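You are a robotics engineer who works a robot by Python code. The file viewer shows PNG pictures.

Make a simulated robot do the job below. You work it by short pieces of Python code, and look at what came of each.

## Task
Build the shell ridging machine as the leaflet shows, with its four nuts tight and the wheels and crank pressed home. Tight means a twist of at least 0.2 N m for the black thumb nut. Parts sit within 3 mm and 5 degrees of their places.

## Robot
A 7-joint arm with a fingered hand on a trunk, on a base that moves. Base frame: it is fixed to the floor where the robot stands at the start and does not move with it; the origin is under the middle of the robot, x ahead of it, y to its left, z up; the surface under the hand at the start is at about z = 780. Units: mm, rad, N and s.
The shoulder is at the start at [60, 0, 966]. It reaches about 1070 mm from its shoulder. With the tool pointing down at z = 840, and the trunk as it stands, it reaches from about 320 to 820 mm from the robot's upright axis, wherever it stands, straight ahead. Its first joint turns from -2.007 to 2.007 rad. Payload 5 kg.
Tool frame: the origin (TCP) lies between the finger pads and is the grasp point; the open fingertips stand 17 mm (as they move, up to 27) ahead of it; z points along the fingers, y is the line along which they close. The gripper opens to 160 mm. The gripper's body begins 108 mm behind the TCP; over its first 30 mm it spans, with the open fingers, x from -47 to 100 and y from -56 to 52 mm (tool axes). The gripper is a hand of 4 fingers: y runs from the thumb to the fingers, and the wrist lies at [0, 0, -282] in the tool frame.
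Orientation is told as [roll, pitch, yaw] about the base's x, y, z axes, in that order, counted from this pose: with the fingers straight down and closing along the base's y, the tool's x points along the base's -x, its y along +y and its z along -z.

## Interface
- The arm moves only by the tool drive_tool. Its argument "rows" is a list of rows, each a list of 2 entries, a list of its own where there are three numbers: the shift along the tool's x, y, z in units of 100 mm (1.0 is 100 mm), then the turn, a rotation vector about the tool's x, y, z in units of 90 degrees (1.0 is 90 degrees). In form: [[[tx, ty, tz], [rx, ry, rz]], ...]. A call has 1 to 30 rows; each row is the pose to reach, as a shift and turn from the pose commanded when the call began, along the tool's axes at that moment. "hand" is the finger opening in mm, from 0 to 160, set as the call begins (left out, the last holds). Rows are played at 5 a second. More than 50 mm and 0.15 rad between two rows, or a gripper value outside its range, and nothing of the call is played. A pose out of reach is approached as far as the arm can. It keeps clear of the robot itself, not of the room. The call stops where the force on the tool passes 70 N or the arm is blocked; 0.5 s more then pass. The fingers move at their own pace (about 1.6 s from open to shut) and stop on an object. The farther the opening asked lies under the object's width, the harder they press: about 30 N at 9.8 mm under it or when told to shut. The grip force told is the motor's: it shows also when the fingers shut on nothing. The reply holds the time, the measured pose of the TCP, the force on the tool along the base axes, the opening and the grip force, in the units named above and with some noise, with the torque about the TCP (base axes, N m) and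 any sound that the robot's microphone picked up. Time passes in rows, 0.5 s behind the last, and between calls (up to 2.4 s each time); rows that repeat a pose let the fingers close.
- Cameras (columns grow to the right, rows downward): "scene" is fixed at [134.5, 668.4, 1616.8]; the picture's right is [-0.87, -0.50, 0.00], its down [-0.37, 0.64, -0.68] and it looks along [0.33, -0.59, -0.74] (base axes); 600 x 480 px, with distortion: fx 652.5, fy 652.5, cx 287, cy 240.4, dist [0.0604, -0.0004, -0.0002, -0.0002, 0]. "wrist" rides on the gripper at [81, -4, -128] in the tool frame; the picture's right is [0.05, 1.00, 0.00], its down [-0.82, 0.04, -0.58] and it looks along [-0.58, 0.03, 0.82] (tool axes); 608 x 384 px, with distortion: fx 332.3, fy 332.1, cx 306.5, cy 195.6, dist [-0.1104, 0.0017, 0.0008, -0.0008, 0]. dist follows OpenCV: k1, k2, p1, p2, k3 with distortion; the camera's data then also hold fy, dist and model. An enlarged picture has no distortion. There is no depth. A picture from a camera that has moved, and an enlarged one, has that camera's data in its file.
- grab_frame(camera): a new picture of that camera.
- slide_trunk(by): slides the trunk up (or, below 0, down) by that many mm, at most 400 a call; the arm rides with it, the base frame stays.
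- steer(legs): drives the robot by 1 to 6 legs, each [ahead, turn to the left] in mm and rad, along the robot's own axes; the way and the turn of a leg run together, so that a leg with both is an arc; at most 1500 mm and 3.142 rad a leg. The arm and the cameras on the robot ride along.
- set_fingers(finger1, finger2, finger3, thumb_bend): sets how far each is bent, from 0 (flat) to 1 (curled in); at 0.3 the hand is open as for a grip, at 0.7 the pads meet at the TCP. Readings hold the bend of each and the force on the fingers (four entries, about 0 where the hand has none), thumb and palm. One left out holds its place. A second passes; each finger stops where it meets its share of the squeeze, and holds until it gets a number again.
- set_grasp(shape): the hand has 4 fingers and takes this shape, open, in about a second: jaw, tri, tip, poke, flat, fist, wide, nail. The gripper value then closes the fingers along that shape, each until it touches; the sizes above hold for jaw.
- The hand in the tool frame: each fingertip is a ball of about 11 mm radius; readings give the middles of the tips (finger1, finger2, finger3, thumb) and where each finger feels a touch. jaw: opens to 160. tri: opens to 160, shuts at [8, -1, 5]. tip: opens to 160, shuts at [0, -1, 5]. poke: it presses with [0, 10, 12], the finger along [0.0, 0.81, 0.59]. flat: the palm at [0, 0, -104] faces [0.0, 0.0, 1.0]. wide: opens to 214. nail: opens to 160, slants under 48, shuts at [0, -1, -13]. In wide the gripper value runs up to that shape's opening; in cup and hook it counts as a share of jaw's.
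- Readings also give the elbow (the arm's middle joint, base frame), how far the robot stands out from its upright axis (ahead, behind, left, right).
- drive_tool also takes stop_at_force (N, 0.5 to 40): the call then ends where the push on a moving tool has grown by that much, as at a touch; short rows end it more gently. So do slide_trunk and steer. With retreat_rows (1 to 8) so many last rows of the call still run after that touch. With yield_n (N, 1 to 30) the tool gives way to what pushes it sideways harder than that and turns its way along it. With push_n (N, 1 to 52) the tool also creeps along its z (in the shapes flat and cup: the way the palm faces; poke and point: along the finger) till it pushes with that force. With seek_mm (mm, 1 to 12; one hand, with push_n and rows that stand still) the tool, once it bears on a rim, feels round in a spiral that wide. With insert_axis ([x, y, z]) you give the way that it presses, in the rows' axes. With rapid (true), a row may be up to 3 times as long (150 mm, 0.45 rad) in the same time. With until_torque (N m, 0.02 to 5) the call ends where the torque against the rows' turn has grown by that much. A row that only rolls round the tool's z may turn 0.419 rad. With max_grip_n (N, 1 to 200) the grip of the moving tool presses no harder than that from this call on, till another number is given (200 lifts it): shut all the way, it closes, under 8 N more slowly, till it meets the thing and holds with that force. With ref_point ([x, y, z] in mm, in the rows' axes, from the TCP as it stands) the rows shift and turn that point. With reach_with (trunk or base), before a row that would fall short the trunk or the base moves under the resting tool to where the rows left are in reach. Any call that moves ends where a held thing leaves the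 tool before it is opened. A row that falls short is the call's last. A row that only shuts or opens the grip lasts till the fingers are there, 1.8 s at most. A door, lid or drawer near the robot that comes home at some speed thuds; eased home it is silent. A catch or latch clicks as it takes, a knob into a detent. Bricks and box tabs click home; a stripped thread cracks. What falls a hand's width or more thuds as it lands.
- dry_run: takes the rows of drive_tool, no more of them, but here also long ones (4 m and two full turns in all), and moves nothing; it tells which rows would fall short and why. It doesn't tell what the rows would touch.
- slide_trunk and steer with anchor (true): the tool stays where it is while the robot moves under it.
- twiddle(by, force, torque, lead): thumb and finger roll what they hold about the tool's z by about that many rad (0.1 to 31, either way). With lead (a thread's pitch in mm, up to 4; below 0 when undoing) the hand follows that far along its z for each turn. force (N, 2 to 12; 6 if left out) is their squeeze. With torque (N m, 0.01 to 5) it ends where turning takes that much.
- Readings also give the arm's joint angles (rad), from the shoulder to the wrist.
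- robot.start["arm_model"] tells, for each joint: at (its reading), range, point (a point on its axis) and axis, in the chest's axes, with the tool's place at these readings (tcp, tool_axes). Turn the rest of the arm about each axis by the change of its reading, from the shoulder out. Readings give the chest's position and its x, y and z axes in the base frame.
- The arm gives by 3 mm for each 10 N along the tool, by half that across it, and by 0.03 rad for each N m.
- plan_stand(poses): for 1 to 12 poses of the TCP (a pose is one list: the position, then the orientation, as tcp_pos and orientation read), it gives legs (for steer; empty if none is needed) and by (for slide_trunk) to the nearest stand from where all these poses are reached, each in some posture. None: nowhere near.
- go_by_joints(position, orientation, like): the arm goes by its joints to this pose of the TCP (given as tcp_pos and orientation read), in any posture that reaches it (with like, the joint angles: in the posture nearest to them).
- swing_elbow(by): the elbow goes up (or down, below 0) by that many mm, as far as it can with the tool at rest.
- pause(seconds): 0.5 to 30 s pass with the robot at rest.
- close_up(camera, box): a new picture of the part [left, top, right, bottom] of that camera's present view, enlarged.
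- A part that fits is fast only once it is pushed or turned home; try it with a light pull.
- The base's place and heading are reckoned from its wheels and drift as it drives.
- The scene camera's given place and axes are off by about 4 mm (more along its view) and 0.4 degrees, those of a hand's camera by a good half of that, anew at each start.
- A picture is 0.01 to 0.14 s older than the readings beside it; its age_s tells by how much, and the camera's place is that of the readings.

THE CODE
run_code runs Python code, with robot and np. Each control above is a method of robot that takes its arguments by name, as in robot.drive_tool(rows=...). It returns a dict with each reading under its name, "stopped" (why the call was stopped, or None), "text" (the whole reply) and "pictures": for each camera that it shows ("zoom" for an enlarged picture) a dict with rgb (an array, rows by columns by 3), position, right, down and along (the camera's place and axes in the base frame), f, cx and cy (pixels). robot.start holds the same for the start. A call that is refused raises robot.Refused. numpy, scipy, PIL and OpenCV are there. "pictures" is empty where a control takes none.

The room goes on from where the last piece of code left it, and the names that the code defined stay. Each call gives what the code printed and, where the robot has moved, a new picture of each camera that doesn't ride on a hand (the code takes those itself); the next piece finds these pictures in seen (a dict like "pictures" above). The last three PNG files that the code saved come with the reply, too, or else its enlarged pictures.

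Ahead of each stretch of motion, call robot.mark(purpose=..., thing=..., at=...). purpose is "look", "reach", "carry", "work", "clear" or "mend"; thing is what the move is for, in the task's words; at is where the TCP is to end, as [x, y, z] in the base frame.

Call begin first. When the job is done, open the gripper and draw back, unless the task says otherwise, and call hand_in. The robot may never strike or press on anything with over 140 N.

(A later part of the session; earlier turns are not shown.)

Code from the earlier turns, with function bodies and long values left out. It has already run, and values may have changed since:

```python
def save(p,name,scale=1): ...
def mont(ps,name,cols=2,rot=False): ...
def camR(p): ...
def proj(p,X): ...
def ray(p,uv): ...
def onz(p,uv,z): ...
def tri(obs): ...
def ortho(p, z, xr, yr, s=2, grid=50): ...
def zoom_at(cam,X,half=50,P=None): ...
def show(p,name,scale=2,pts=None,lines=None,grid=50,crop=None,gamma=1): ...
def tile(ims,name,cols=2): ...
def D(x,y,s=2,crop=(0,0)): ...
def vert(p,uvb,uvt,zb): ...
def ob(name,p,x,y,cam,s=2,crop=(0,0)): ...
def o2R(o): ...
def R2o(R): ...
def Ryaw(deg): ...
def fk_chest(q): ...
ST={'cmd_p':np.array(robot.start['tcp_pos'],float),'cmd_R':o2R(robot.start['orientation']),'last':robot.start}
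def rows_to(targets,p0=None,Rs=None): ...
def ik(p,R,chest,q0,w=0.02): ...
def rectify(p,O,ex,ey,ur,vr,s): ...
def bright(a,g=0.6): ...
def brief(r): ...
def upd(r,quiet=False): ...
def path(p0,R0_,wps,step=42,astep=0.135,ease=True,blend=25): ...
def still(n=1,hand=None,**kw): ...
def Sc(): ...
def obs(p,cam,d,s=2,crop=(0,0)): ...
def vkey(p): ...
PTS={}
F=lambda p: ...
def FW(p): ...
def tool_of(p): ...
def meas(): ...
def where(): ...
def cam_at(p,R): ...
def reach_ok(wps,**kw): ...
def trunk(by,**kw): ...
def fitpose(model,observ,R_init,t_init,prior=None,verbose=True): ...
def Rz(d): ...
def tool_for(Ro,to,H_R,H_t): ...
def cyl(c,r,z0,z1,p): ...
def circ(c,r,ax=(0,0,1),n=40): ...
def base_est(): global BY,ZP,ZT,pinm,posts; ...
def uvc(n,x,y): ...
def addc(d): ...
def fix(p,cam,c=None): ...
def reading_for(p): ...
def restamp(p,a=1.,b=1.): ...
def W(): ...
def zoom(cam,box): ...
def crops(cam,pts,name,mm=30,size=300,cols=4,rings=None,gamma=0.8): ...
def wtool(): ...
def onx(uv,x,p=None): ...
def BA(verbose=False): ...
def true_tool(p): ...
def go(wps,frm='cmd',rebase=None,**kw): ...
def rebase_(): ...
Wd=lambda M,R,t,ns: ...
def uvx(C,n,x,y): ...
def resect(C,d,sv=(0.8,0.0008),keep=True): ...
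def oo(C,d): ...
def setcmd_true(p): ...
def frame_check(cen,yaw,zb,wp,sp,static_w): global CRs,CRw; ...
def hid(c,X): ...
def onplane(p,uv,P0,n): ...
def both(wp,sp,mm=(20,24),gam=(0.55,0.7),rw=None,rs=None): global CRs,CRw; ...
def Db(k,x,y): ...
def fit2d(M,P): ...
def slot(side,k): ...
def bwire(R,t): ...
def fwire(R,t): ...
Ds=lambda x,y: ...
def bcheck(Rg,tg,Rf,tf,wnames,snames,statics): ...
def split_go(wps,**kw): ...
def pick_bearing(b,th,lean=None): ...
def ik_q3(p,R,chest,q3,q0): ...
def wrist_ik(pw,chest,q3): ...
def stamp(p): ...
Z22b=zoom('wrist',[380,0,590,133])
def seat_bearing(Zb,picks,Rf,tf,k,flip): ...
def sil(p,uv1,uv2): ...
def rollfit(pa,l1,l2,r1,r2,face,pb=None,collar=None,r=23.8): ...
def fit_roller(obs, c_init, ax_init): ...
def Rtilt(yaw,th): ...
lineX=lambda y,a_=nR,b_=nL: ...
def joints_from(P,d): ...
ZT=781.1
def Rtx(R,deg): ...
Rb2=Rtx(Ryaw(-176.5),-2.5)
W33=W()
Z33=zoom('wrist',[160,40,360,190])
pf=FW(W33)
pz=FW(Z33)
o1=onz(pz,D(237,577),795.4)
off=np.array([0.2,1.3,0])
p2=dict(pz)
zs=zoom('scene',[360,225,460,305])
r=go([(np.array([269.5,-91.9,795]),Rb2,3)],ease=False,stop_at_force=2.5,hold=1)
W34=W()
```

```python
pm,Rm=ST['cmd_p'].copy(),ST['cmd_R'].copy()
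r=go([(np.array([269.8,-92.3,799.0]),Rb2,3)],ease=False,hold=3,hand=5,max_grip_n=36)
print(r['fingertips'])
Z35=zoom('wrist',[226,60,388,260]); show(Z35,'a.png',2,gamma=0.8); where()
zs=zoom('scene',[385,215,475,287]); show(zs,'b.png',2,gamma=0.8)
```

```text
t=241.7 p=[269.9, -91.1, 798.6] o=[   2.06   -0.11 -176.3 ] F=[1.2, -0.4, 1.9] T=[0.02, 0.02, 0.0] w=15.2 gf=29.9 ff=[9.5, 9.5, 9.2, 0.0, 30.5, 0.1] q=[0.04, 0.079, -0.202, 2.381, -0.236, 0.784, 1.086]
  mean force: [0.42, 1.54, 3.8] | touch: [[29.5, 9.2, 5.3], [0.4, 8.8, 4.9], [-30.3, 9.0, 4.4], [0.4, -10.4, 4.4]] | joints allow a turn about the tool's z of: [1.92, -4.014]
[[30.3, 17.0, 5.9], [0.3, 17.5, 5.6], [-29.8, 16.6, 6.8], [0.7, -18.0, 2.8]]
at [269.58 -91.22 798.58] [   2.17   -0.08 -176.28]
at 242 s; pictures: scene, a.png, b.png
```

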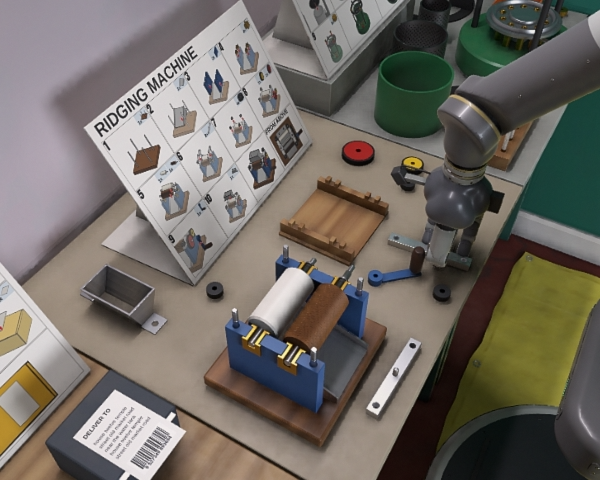

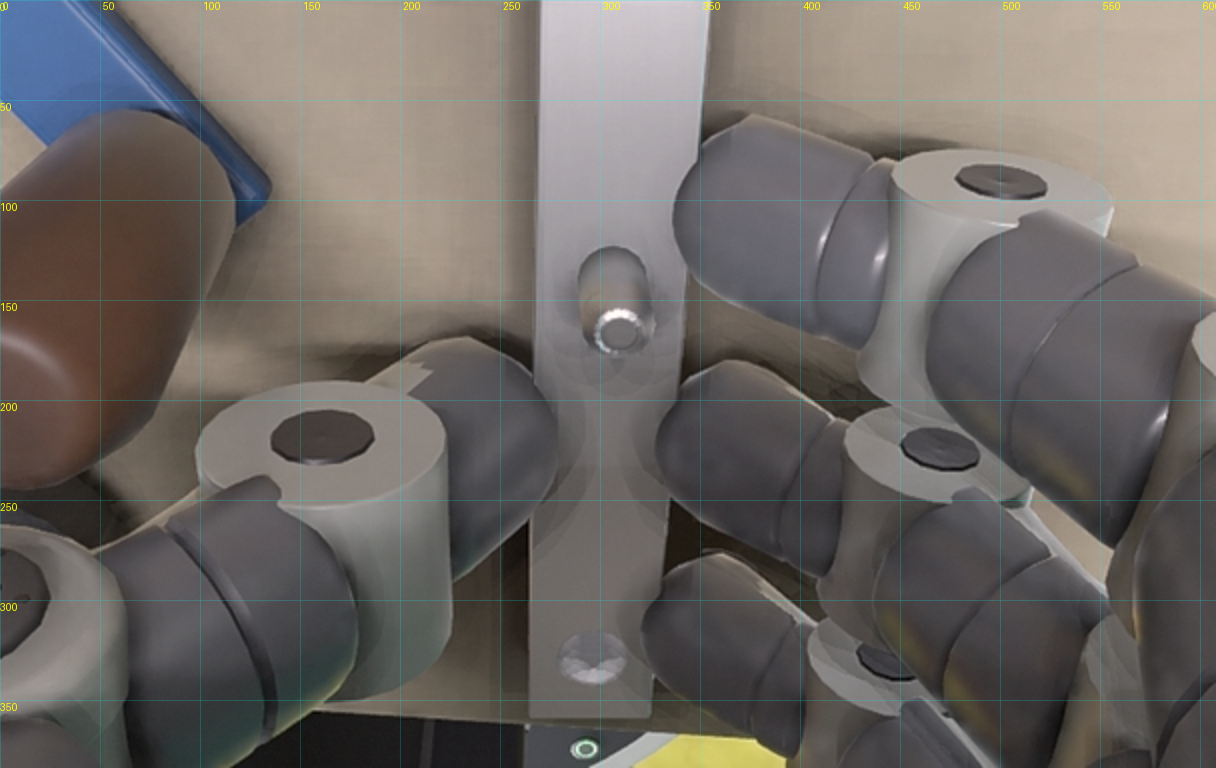

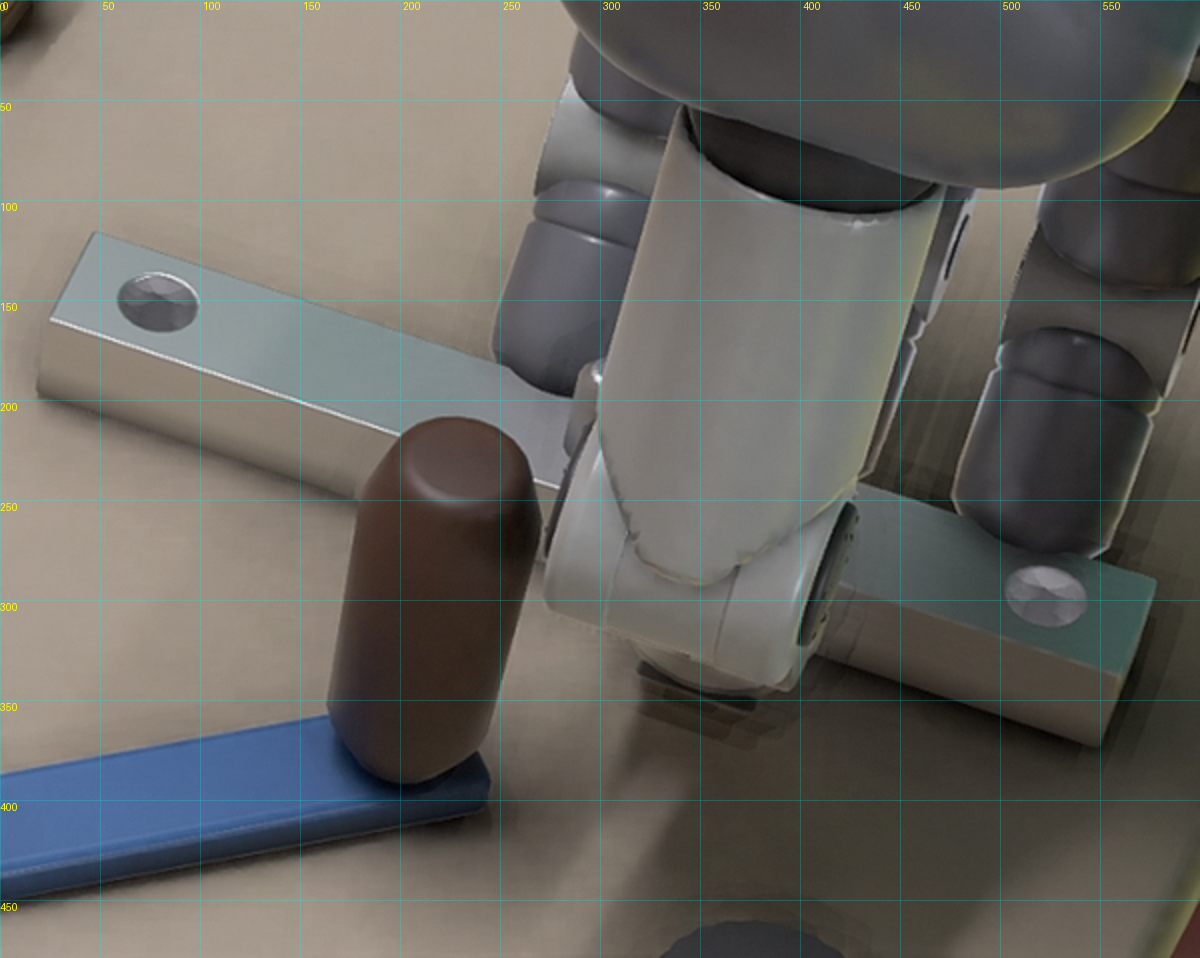

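```python
CRt=(PTS['postC']+PTS['postD'])/2; print(CRt)
robot.mark(purpose='carry',thing='bar',at=[359.0,136.5,939.0])
pm=ST['cmd_p'].copy()
r=go([(pm+[0,0,10],Rb2,6),(pm+[0,-2,55],Rb2,25)],ease=False)
print(r['fingertips'])
Z36=zoom('wrist',[226,60,388,260]); tile([show(Z35,None,1,gamma=0.8),show(Z36,None,1,gamma=0.8)],'a.png',2); where()
```

```text
[381.34 136.47 938.67]
t=243.1 p=[269.6, -94.3, 852.1] o=[   2.58    0.23 -176.24] F=[-0.1, -0.4, -0.5] T=[0.03, 0.01, 0.03] w=14.7 gf=30.1 ff=[9.5, 9.4, 9.3, 0.0, 27.9, 0.1] q=[0.035, -0.035, -0.201, 2.33, -0.325, 0.969, 1.058]
  touch: [[29.6, 8.9, 5.1], [-0.2, 9.1, 6.1], [-30.1, 8.8, 5.8], [0.3, -8.9, 5.4]] | joints allow a turn about the tool's z of: [1.92, -4.014]
[[30.3, 17.0, 5.9], [0.3, 17.5, 5.6], [-29.8, 16.6, 6.8], [0.7, -18.0, 2.8]]
at [269.14 -94.05 852.4 ] [   2.62    0.2  -176.27]
at 243 s; pictures: scene, a.png
```

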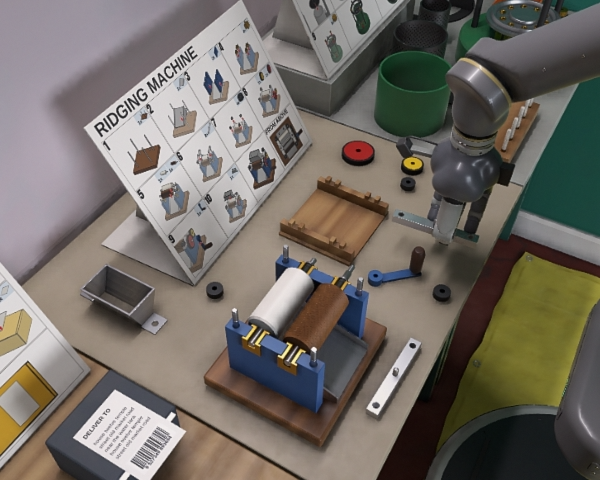

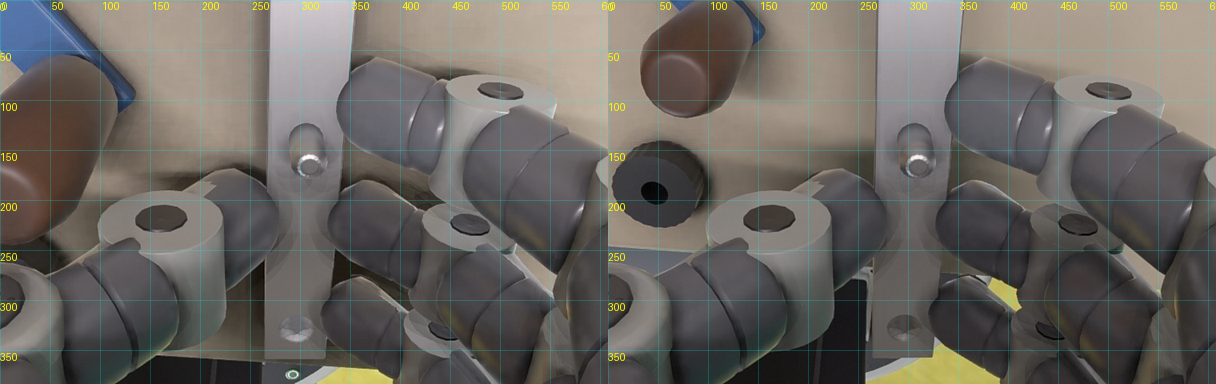

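```python
p35=FW(Z35); t35,R35=true_tool(Z35)
hh=onz(p35,D(593,657),794.5); pb_=onz(p35,D(613,280),794.5); pt=onz(p35,D(619,332),808.4)
e1=onz(p35,D(529,716),794.5); e2=onz(p35,D(650,716),794.5); e3=onz(p35,D(541,0),794.5); e4=onz(p35,D(709,0),794.5)
print(hh,pb_,pt,np.linalg.norm(hh-pb_),np.linalg.norm(e1-e2))
ub=(e3+e4)/2-(e1+e2)/2; ub/=np.linalg.norm(ub); print(np.degrees(np.arctan2(ub[1],ub[0])))
cb=hh+57.95*ub; Rbar=Rz(np.degrees(np.arctan2(ub[1],ub[0])))
HB_R=R35.T@Rbar; HB_t=R35.T@(cb-t35); print(HB_t)
yawR=np.degrees(np.arctan2(*(PTS['postD']-PTS['postC'])[[1,0]])); print(yawR)
T1,R1=tool_for(Rz(yawR),np.r_[CRt[:2],958.5],HB_R,HB_t); print(T1,np.degrees(R2o(R1)))
pm=ST['cmd_p'].copy()
wps=[(pm+[12,35,55],Rb2,42),(np.array([335,70,972.]),R1,42),(T1+[0,-8,8],R1,25),(T1,R1,10)]
split_go(wps,hold=3)
W37=W(); show(W37,'a.png',2,gamma=0.8); where()
show(zoom('scene',[255,215,395,327]),'b.png',2,gamma=0.8)
```

```text
[234.45 -93.88 794.5 ] [291.7  -90.09 794.5 ] [292.01 -90.08 808.4 ] 57.376851212938035 17.77082220311278
3.915975496196734
[22.73  0.02  4.05]
-1.157033759939983
[358.63 137.18 962.58] [  2.17  -0.08 178.65]
t=244.2 p=[285.3, -49.8, 909.9] o=[   2.75    0.52 -176.76] F=[0.3, -0.5, 0.2] T=[-0.04, 0.0, 0.0] w=3.3 gf=22.4 ff=[0.0, 0.0, 0.0, 0.0, 0.0, 0.0] q=[-0.021, -0.106, -0.119, 2.234, -0.391, 1.171, 1.133]
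  STOPPED: stopped in row 4: the held thing left the tool; the commanded pose is now the measured one
  joints allow a turn about the tool's z of: [1.92, -4.189] | stopped in row 4: the held thing left the tool; the commanded pose is now the measured one
at [285.11 -49.75 910.32] [   2.82    0.49 -176.72]
at 244 s; pictures: scene, a.png, b.png
```

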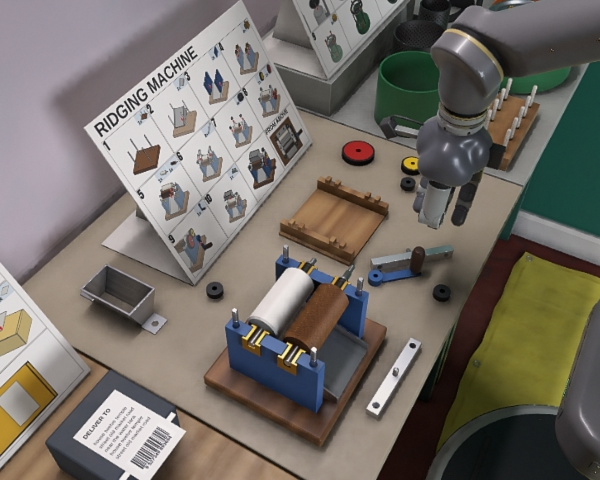

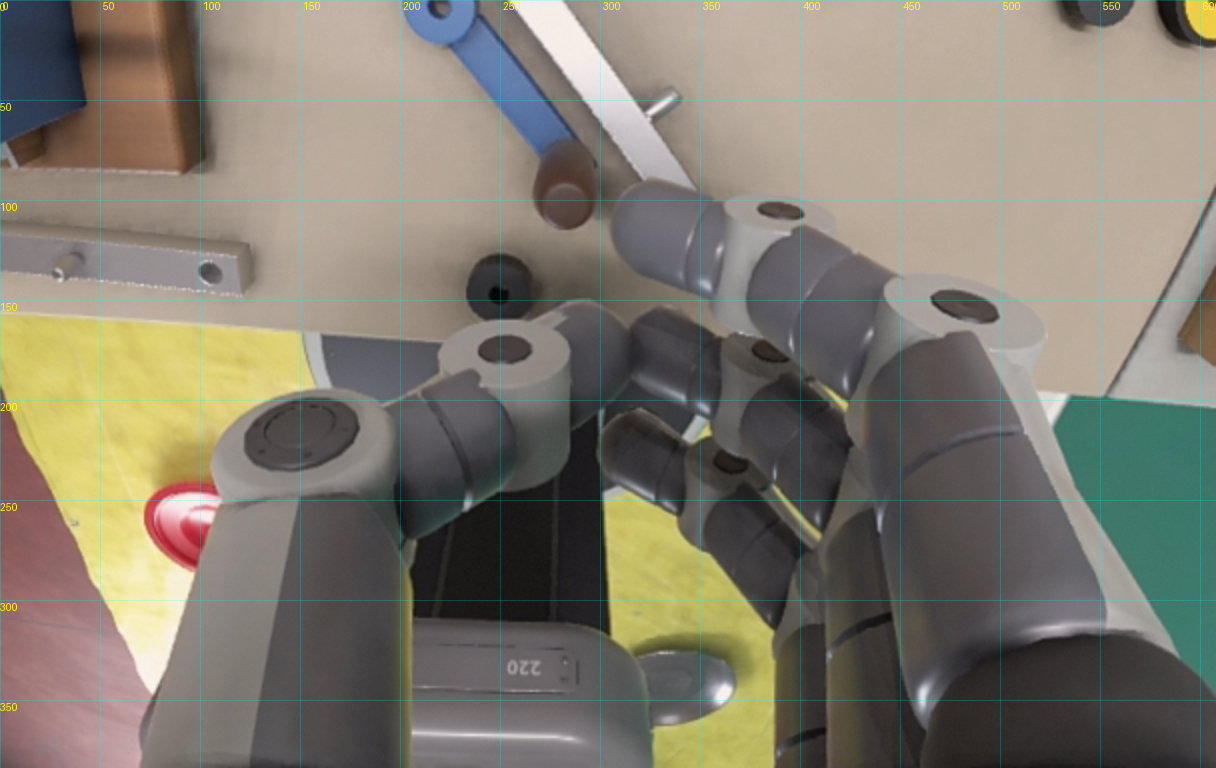

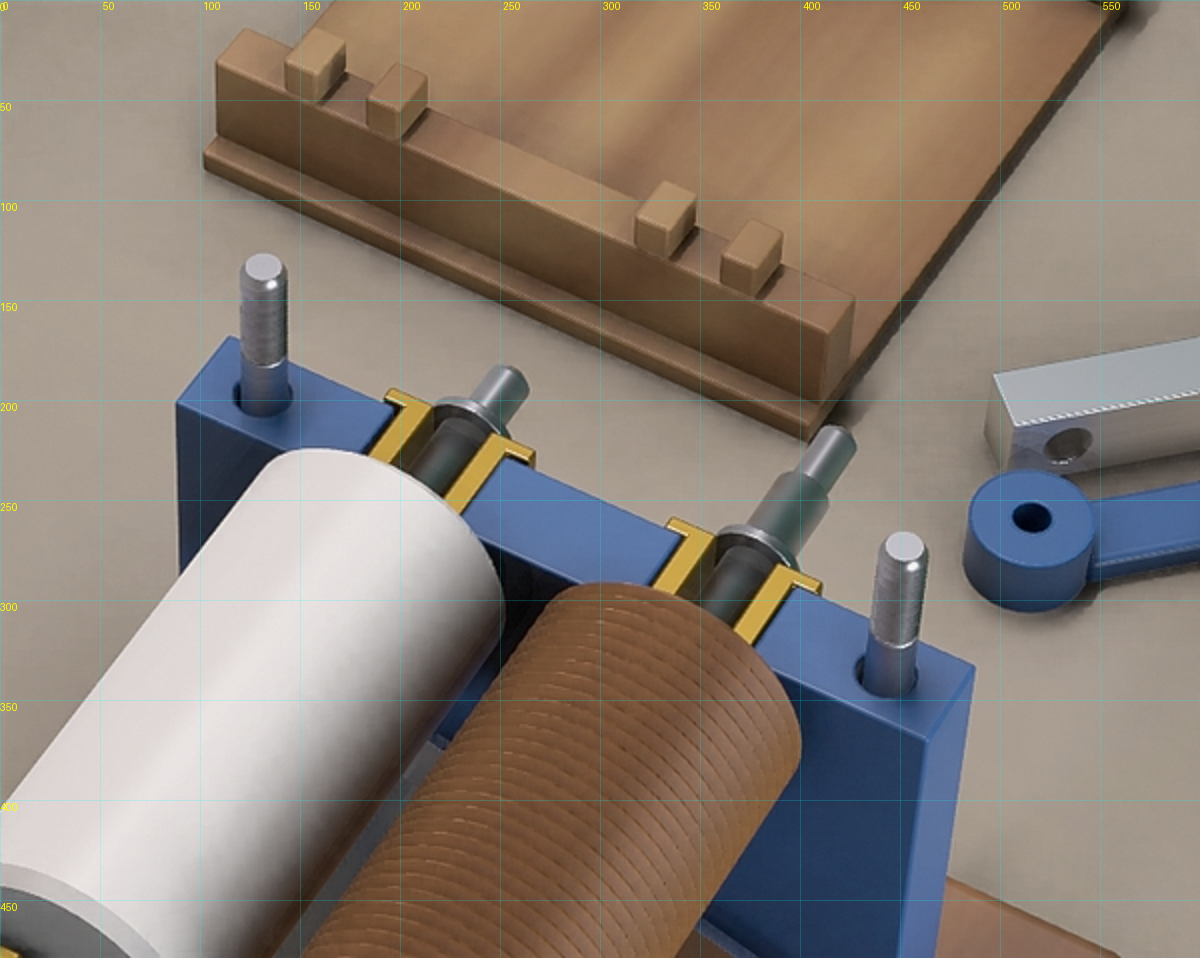

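```python
Z37=zoom('wrist',[190,0,390,126]); show(Z37,'a.png',2,gamma=0.8)
S37=zoom('scene',[355,222,470,314]); show(S37,'b.png',2,gamma=0.8)
print(ST['last']['text'])
```

```text
time_s: 244.2
tcp_pos: [285.3, -49.8, 909.9]
orientation: [0.048, 0.009, -3.085]
force: [0.3, -0.5, 0.2]
ft_torque: [-0.04, 0.0, 0.0]
gripper_width: 3.3
gripper_force: 22.4
shape: jaw
bend: [0.71, 0.69, 0.71, 0.72]
finger forces: [0.0, 0.0, 0.0, 0.0, 0.0, 0.0]
fingertips: [[30.0, 7.9, 3.6], [0.3, 12.9, 5.5], [-30.6, 7.8, 4.1], [0.3, -5.8, 0.7]]
joint angles: [-0.021, -0.106, -0.119, 2.234, -0.391, 1.171, 1.133]
elbow: [-70.2, 0.1, 1364.7]
joints allow a turn about the tool's z of: [1.92, -4.189]
trunk travel left (down, up): [-585.0, 405.0]
robot x, y, heading: [-128.1, 1.5, -0.002]
stands out: [519.0, 302.0, 345.0, 345.0]
chest position: [-128.9, 1.8, 978.1]
chest axes: [[1.0, -0.0012, -0.0003], [0.0012, 1.0, -0.001], [0.0003, 0.001, 1.0]]
stopped in row 4: the held thing left the tool; the commanded pose is now the measured one
at 244 s; pictures: a.png, b.png
```

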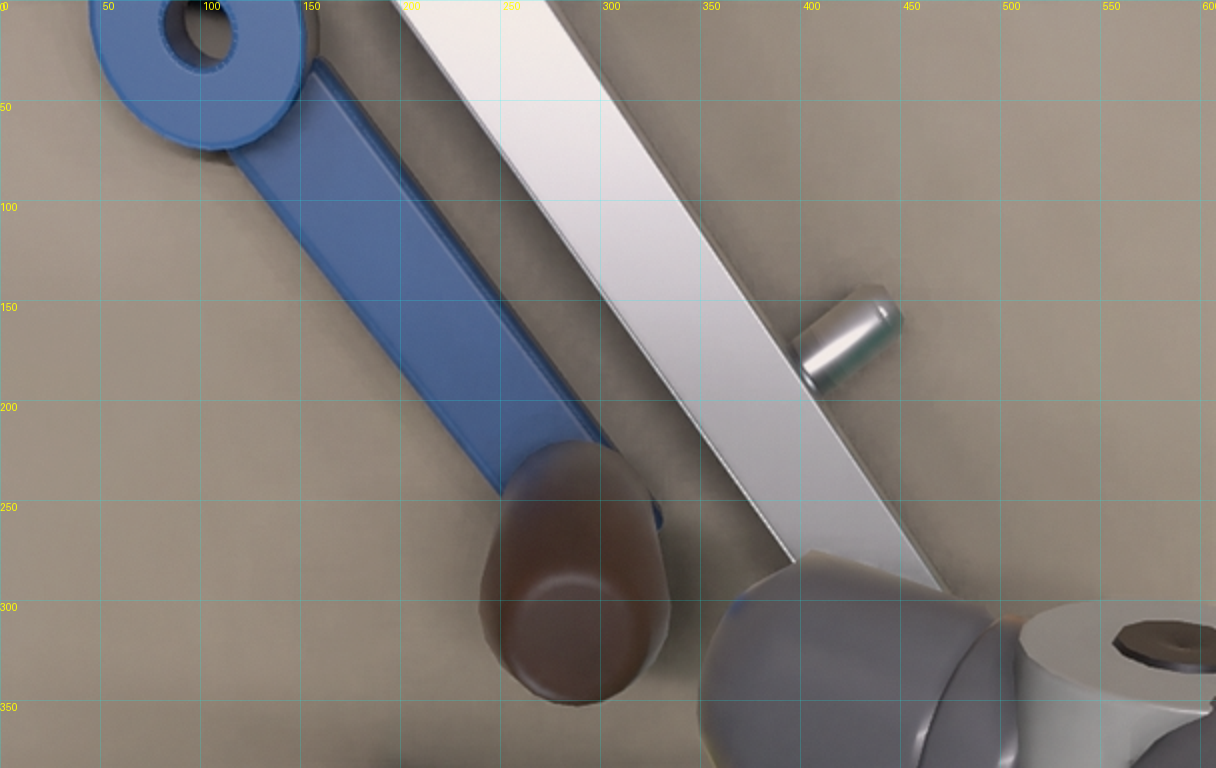

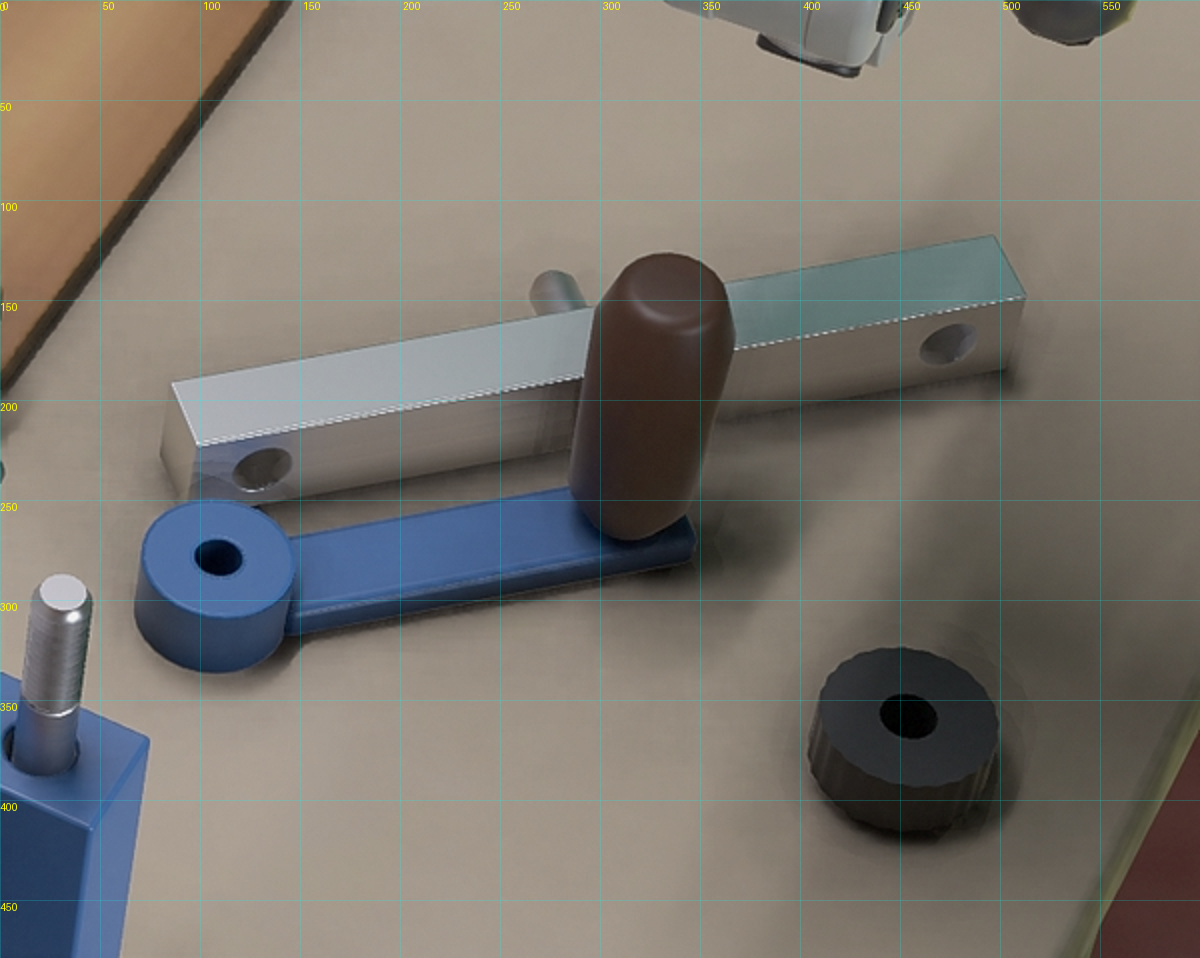

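```python
ps=F(S37); zt=781.1+17.5
c=[onz(ps,D(*uv),zt) for uv in [(173,383),(198,445),(994,235),(1025,295)]]
for q in c: print(q)
cen=np.mean(c,0); us=(c[0]+c[1]-c[2]-c[3]); us/=np.linalg.norm(us); nb=np.array([us[1],-us[0],0]); print(cen,np.degrees(np.arctan2(us[1],us[0])),nb)
print('crank hub',onz(ps,D(218,557),794.5),'handle',onz(ps,D(668,290),840.4))
for n,X in [('handle',np.array([295.6,-39.5,0])),('hub',PTS['crank_h']),('nutC',PTS['nutC']),('armend',onz(ps,D(694,540),787)),('armend2',onz(ps,D(688,515),787))]:
    print(n,(X-cen)@us,(X-cen)@nb)
pw=FW(Z37); print(onz(pw,D(880,305),789.9),onz(pw,D(219,32),794.5),onz(pw,D(795,563),zt),onz(pw,D(392,0),zt))
cenF,usF,nbF=cen,us,nb
show(Sc(),'a.png',4,crop=[340,130,540,330],gamma=0.8)
```

```text
[365.54 -19.71 798.6 ]
[356.73  -9.81 798.6 ]
[ 263.02 -113.7   798.6 ]
[ 254.2  -103.71  798.6 ]
[309.87 -61.73 798.6 ] 42.50128196007567 [ 0.68 -0.74  0.  ]
crank hub [345.63   6.28 794.5 ] handle [295.8  -38.54 840.4 ]
handle 4.498483359363422 -26.03241605406707
hub 72.20497735738023 -26.098893575328166
nutC -19.816935494608828 -80.81033886838523
armend -4.436908363118426 -34.003904074514246
armend2 -5.3713146800764 -28.9443300929108
[324.51 -74.07 789.9 ] [346.15   5.5  794.5 ] [294.19 -66.49 798.6 ] [351.41 -14.06 798.6 ]
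at 244 s; pictures: a.png
```

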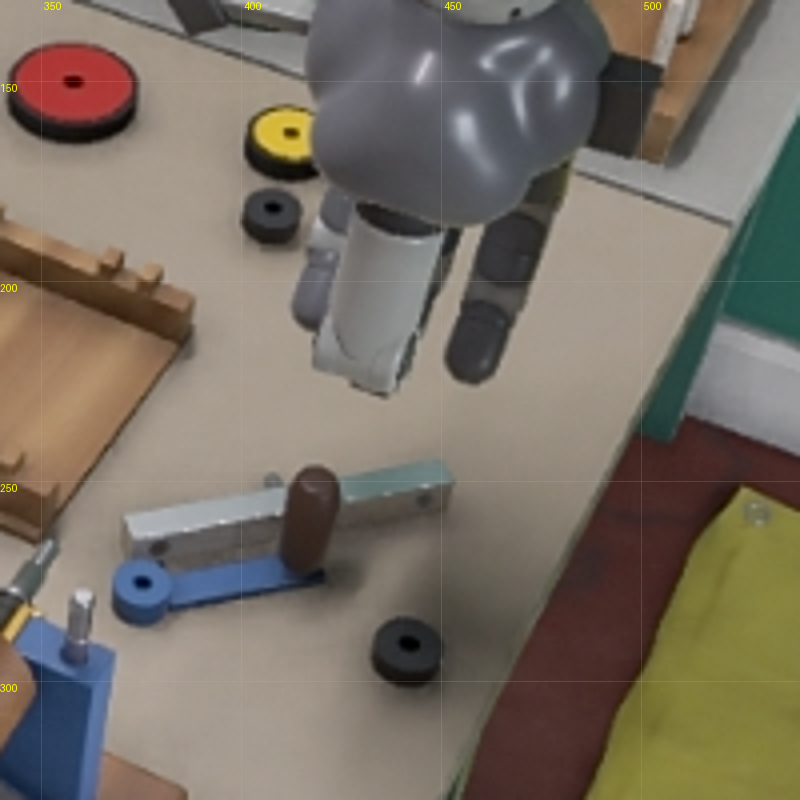

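```python
Rm1=Rtx(Ryaw(-137.5),-2.5)
Gm=np.r_[(cenF-47.5*usF)[:2],794.0]-Rm1@np.array([0,-1,5.])+[0.1,1.0,0]; Gm[2]=801.0; print(Gm)
robot.mark(purpose='mend',thing='bar',at=list(Gm))
r=split_go([(Gm+[2,8,62],Rtx(Ryaw(-143),-2.5),30),(Gm+[0,0,30],Rm1,20),(Gm,Rm1,12)],hand=27,hold=2,max_grip_n=14)
W38=W(); show(W38,'a.png',2,gamma=0.8); where()
```

```text
[275.48 -93.4  801.  ]
t=247.0 p=[275.0, -95.3, 800.9] o=[   2.41    0.23 -137.4 ] F=[-0.2, 1.4, 0.0] T=[0.01, 0.01, -0.05] w=26.1 gf=0.0 ff=[0.0, 0.0, 0.0, 0.0, 0.0, 0.1] q=[0.024, 0.072, -0.236, 2.384, -0.201, 0.754, 0.375]
  mean force: [-0.32, -0.4, -0.61] | joints allow a turn about the tool's z of: [2.618, -3.316]
at [274.92 -95.49 801.1 ] [   2.5     0.2  -137.36]
at 247 s; pictures: scene, a.png
```

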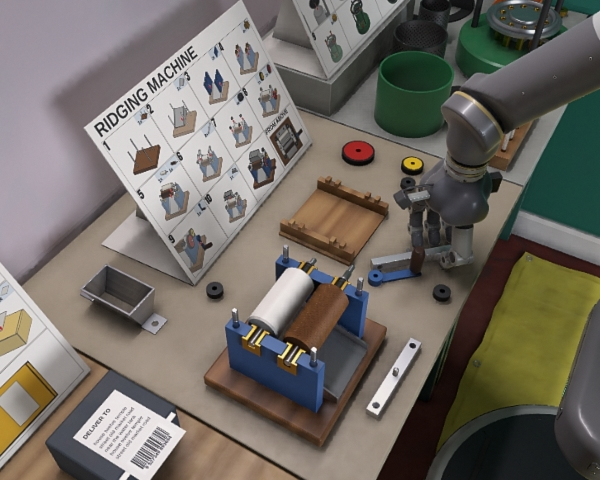

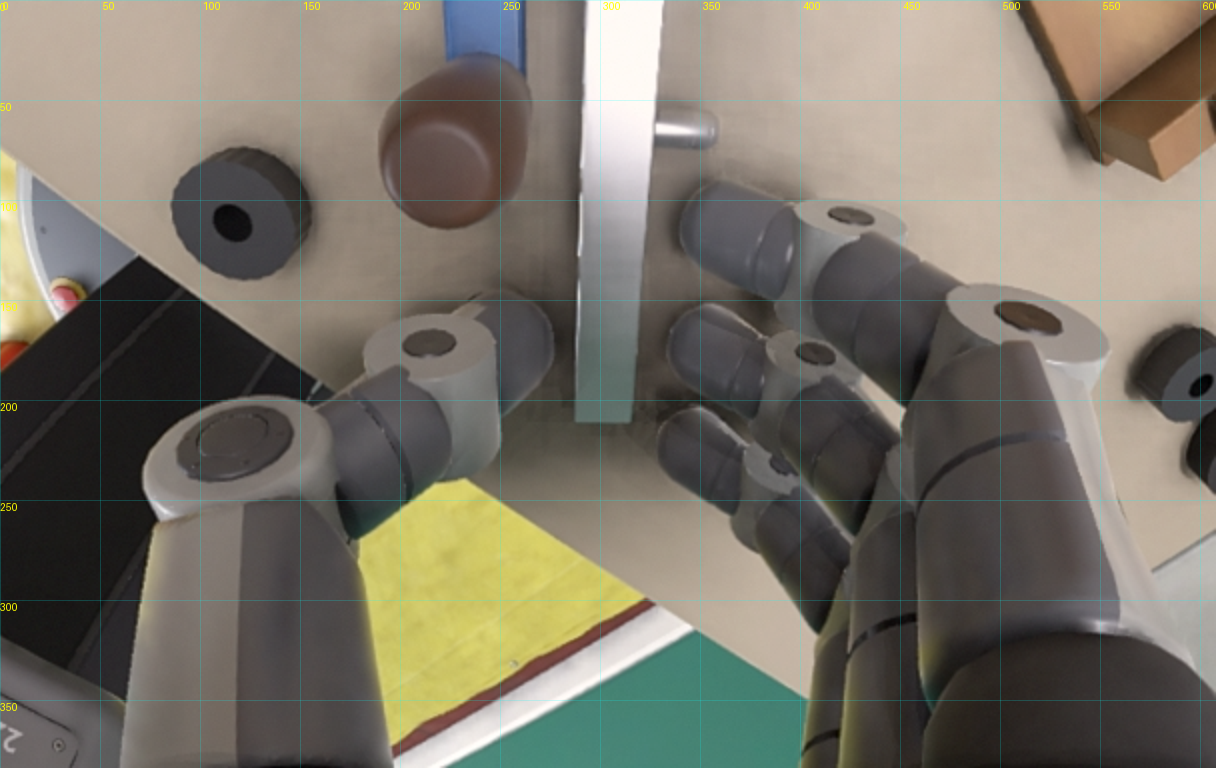

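```python
pm=ST['cmd_p'].copy()
r=go([(pm+[0,0.5,-0.8],Rm1,2)],ease=False,hold=3,hand=1,max_grip_n=14)
print(r['fingertips'])
Rm2=Rtx(Ryaw(-180),-2.5); Dm=np.array([247.5,-160,800.3])
if r['finger forces'][4]>4:
    robot.mark(purpose='mend',thing='bar',at=list(Dm))
    r=split_go([(pm+[1,-4,4],Rtx(Ryaw(-140),-2.5),5),(Dm+[0,4,4],Rtx(Ryaw(-178),-2.5),14),(Dm,Rm2,4)],hold=2)
W39=W(); show(W39,'a.png',2,gamma=0.8); where()
```

```text
t=248.8 p=[275.0, -96.5, 799.6] o=[   2.41    0.23 -137.51] F=[-0.1, 0.8, 0.0] T=[-0.03, 0.03, -0.01] w=7.6 gf=13.8 ff=[3.2, 6.9, 0.5, 0.0, 10.3, 0.1] q=[0.024, 0.075, -0.236, 2.386, -0.199, 0.75, 0.377]
  mean force: [0.19, 0.08, 0.48] | touch: [[28.6, 5.1, 5.0], [-0.6, 7.4, 5.3], [-20.5, 4.1, 4.3], [1.6, -6.0, 3.9]] | joints allow a turn about the tool's z of: [2.618, -3.316]
[[30.5, 12.7, 6.2], [0.9, 15.9, 6.7], [-30.0, 5.4, 4.0], [0.2, -16.0, 3.5]]
t=251.7 p=[245.9, -157.3, 800.3] o=[  2.75   0.   179.97] F=[0.4, 0.2, 0.3] T=[-0.01, 0.0, 0.0] w=7.5 gf=13.8 ff=[3.0, 8.1, 0.4, 0.0, 10.9, 0.1] q=[0.08, 0.08, -0.354, 2.382, -0.229, 0.773, 0.958]
  mean force: [-0.03, -0.31, 0.06] | touch: [[28.7, 3.7, 4.5], [-0.1, 8.1, 5.7], [-20.1, 2.5, 4.3], [0.4, -6.0, 4.2]] | joints allow a turn about the tool's z of: [2.094, -4.014]
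at [ 245.86 -156.97  800.22] [  2.8   -0.03 179.96]
at 252 s; pictures: scene, a.png
```

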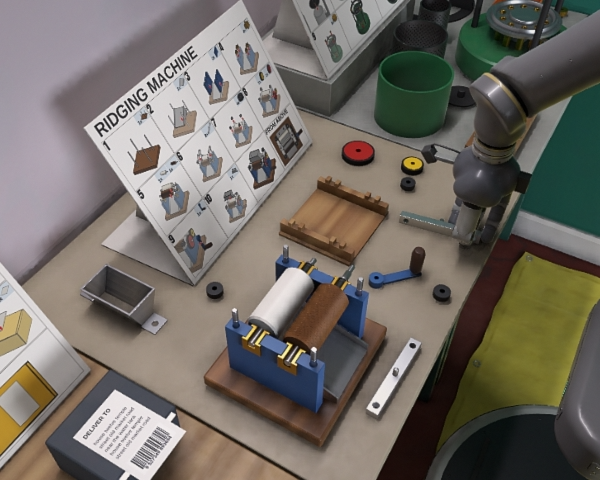

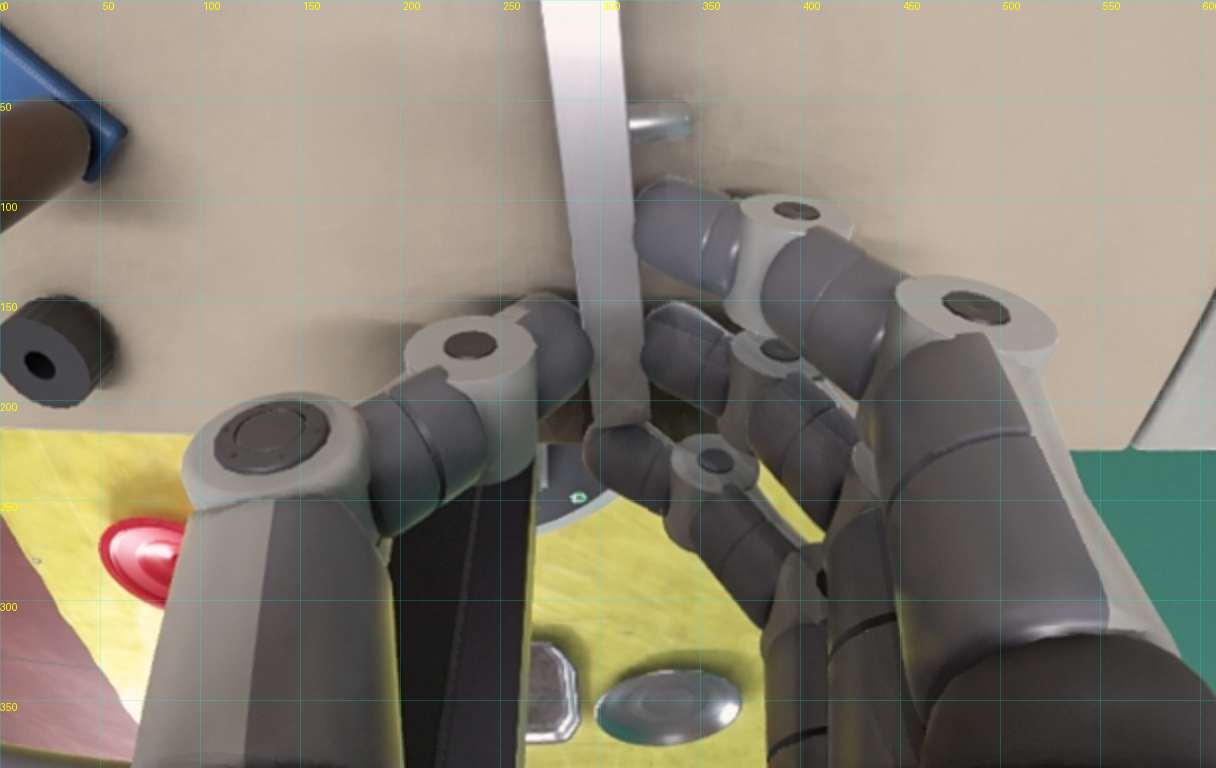

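```python
pw=FW(W39); zt=798.6
a1,a2,b1,b2=[onz(pw,D(*uv),zt) for uv in [(595,426),(650,424),(541,0),(619,0)]]
us=(b1+b2-a1-a2); us/=np.linalg.norm(us); nb=np.array([us[1],-us[0],0]); ang=np.degrees(np.arctan2(us[1],us[0]))
cen=(a1+a2)/2+69.5*us; print(cen,ang,np.linalg.norm(a1-a2),np.linalg.norm(b1-b2),'pin',(onz(pw,D(660,121),789.9)-cen)@us)
ftip=lambda w:w/2+10.6
Rm3=Rtx(Ryaw(ang-180),-2.5)
pivot=np.r_[(cen-47.0*us-6.7*nb)[:2],ZT]; u=-nb
def tcp_for(ub,zb): return pivot+u*ub+np.array([0,0,zb])-Rm3@np.array([0,ftip(36),6.3])
path_=[(-27,14.6),(-24.4,14.8),(-21.8,17),(-19.1,18.9),(-16.5,20.3),(-14,21.3),(-11,22.3)]
for q in path_: print(tcp_for(*q))
print(ST['cmd_p'])
```

```text
[ 294.15 -151.55  798.6 ] 7.552124709859554 13.788220626675729 13.6593200895052 pin 0.8906319114199455
[ 246.44 -149.25  800.75]
[ 246.09 -146.68  800.95]
[ 245.75 -144.1   803.15]
[ 245.4  -141.42  805.05]
[ 245.06 -138.84  806.45]
[ 244.73 -136.37  807.45]
[ 244.33 -133.39  808.45]
[ 247.5 -160.   800.3]
at 252 s; pictures: none, as the robot has not moved
```

```python
rebase_()
robot.mark(purpose='mend',thing='bar',at=list(tcp_for(-10,22.5)))
still(1,hand=36)
r=go([(tcp_for(-26.5,14.8),Rm3,4)],ease=False,hold=2,rebase=True)
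W40=W(); show(W40,'a.png',2,gamma=0.8); where(); print(r['fingertips'])
```

```text
t=253.2 p=[246.5, -157.4, 800.2] o=[  2.64   0.   179.97] F=[-0.2, -0.4, 2.3] T=[0.08, 0.0, 0.0] w=34.5 gf=0.0 ff=[0.0, 0.0, 0.1, 0.0, 2.1, 0.0] q=[0.082, 0.079, -0.354, 2.381, -0.227, 0.775, 0.955]
  mean force: [-0.07, -0.19, 0.73] | touch: [-, -, -, [0.2, -33.4, 19.4]] | joints allow a turn about the tool's z of: [2.094, -4.014]
t=254.3 p=[247.4, -148.6, 799.0] o=[   2.41   -0.29 -172.52] F=[-0.8, -0.2, 0.6] T=[0.02, 0.01, -0.04] w=36.0 gf=0.0 ff=[0.1, 0.1, 0.1, 0.0, 0.0, 0.1] q=[0.08, 0.07, -0.339, 2.389, -0.223, 0.777, 0.834]
  mean force: [0.43, 0.17, -0.05] | joints allow a turn about the tool's z of: [2.094, -3.84]
at [ 247.3  -148.59  799.75] [   2.38   -0.19 -172.5 ]
[[30.2, 27.3, 6.4], [-0.1, 28.9, 5.5], [-29.5, 29.2, 6.2], [-0.4, -30.2, 3.3]]
at 254 s; pictures: scene, a.png
```

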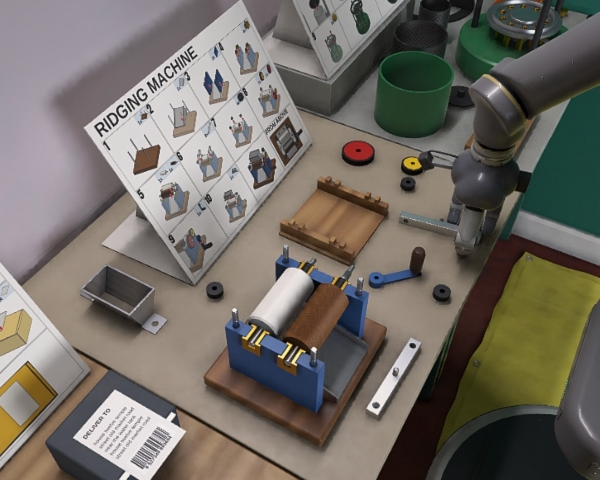

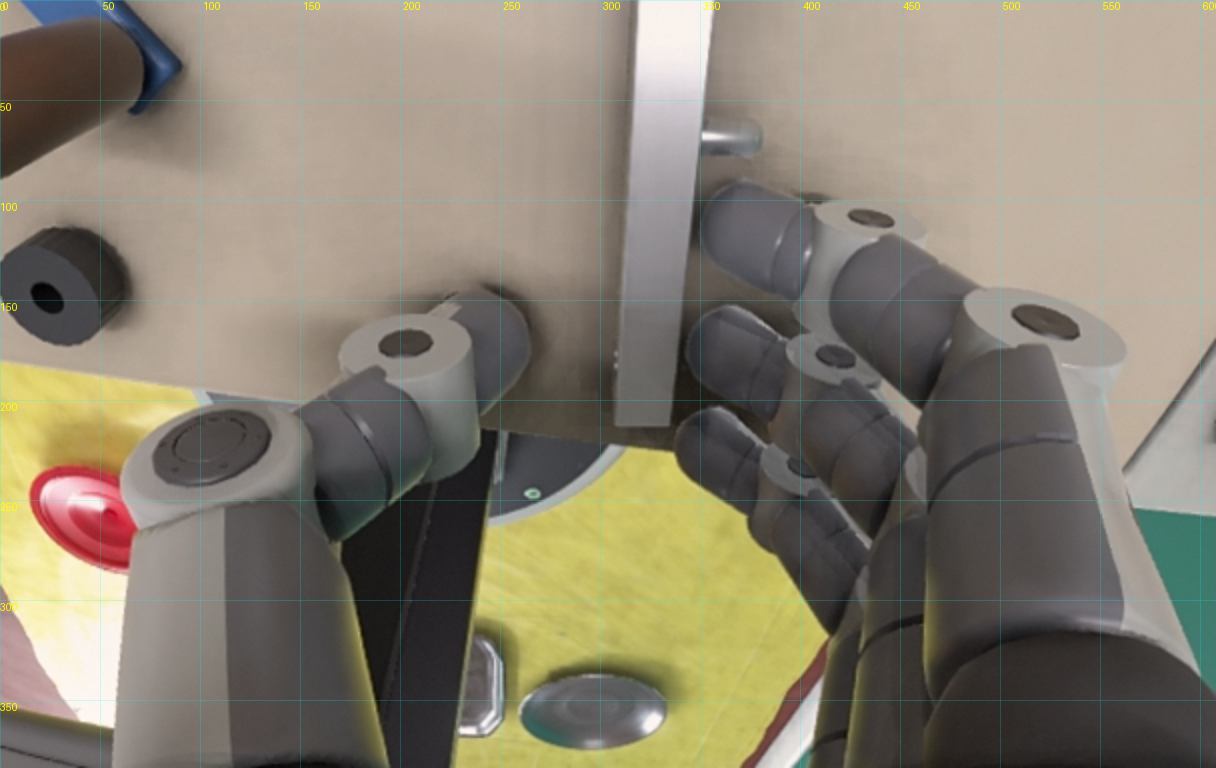

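```python
sh=-1.0*us
r=go([(tcp_for(*q)+sh+[0,0,-0.8],Rm3,3) for q in path_[1:]]+[(tcp_for(-8,24)+sh,Rm3,3)],ease=False,hold=1)
W41=W(); show(W41,'a.png',2,gamma=0.8); where()
```

```text
t=256.4 p=[244.1, -130.9, 810.7] o=[   2.41   -0.17 -172.52] F=[0.4, -0.1, -0.3] T=[-0.07, -0.01, -0.01] w=35.7 gf=0.0 ff=[0.2, 0.0, 0.0, 0.1, 0.0, 0.0] q=[0.052, 0.019, -0.316, 2.409, -0.26, 0.812, 0.895]
  joints allow a turn about the tool's z of: [2.094, -3.84]
at [ 244.06 -130.71  810.85] [   2.39   -0.16 -172.48]
at 256 s; pictures: scene, a.png
```

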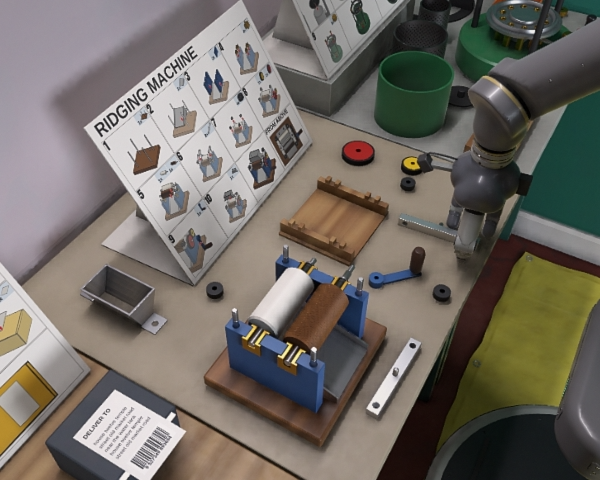

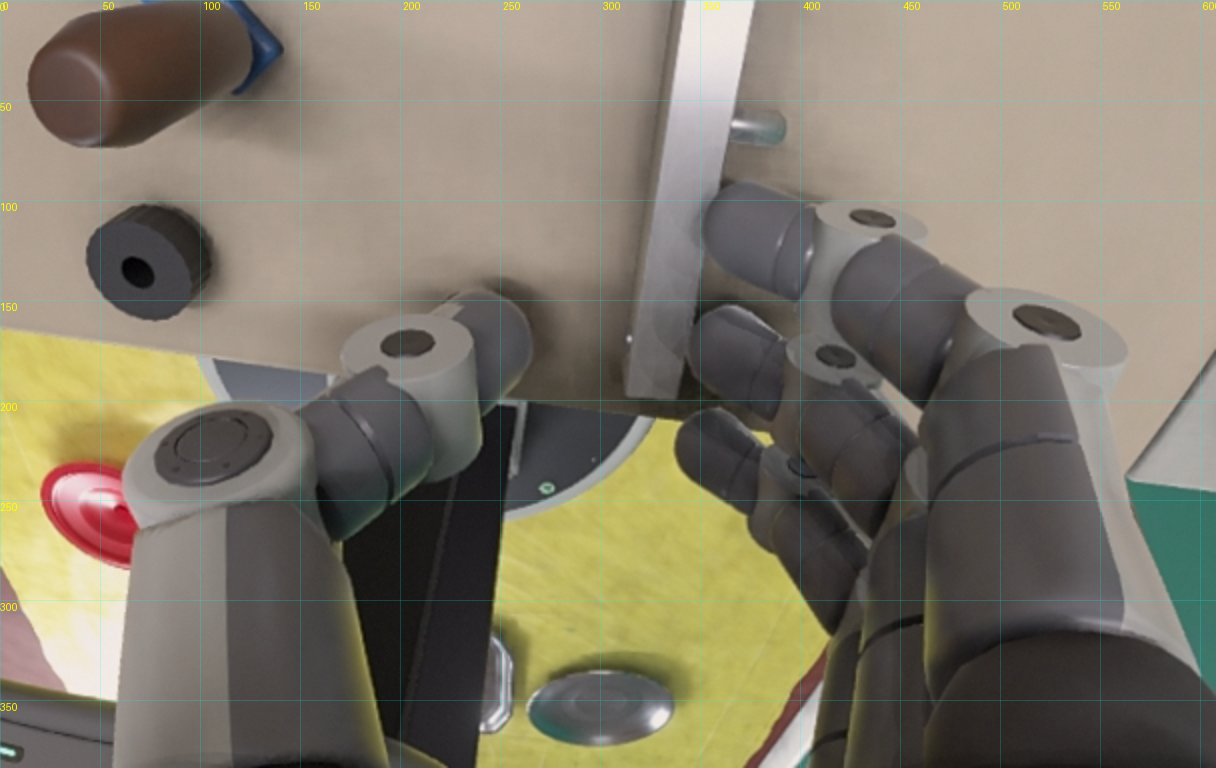

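```python
pw=FW(W41); zt=798.6
a1,a2,b1,b2=[onz(pw,D(*uv),zt) for uv in [(631,397),(680,397),(684,0),(753,0)]]
us=(b1+b2-a1-a2); us/=np.linalg.norm(us); nb=np.array([us[1],-us[0],0]); ang=np.degrees(np.arctan2(us[1],us[0])); u=-nb
cen=(a1+a2)/2+69.5*us; print(cen,ang,np.linalg.norm(a1-a2),np.linalg.norm(b1-b2),'pin',(onz(pw,D(755,127),789.9)-cen)@us)
Rm4=Rtx(Ryaw(ang-180),-2.5)
pivot=np.r_[(cen-19.5*us+6.7*u)[:2],ZT]
th=np.array([0,-29.8,3.8])
def tcp_th(ub,zb): return pivot+u*ub+np.array([0,0,zb])-Rm4@th
print(tcp_th(0.5,28.5))
rebase_(); pm=ST['cmd_p'].copy()
robot.mark(purpose='mend',thing='bar',at=list(tcp_th(20,28)))
r=go([(pm+[0,-5,11],Rm3,8),(tcp_th(3,40),Rm4,20),(tcp_th(0.5,33),Rm4,5)],hold=3)
Z42=zoom('wrist',[160,60,360,260]); show(Z42,'a.png',2,gamma=0.8); where(); print(r['fingertips'])
show(zoom('scene',[385,180,495,268]),'b.png',2,gamma=0.8)
```

```text
[ 295.71 -140.44  798.6 ] 4.667922891303139 12.975478066178919 13.367998384317085 pin -0.7893830683460319
[ 278.1  -164.36  814.7 ]
t=258.5 p=[278.5, -166.7, 821.4] o=[   2.46    0.4  -175.44] F=[0.0, -0.2, -0.3] T=[-0.02, 0.0, 0.02] w=35.7 gf=0.1 ff=[0.0, 0.1, 0.0, 0.0, 0.0, 0.0] q=[0.093, 0.103, -0.342, 2.281, -0.223, 0.857, 0.829]
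  mean force: [0.0, 0.28, -0.3] | joints allow a turn about the tool's z of: [2.269, -3.84]
at [ 278.07 -166.06  821.38] [   2.45    0.39 -175.35]
[[30.1, 28.4, 7.0], [-0.1, 28.9, 5.5], [-29.5, 29.2, 6.2], [-0.4, -30.2, 3.3]]
at 259 s; pictures: scene, a.png, b.png
```

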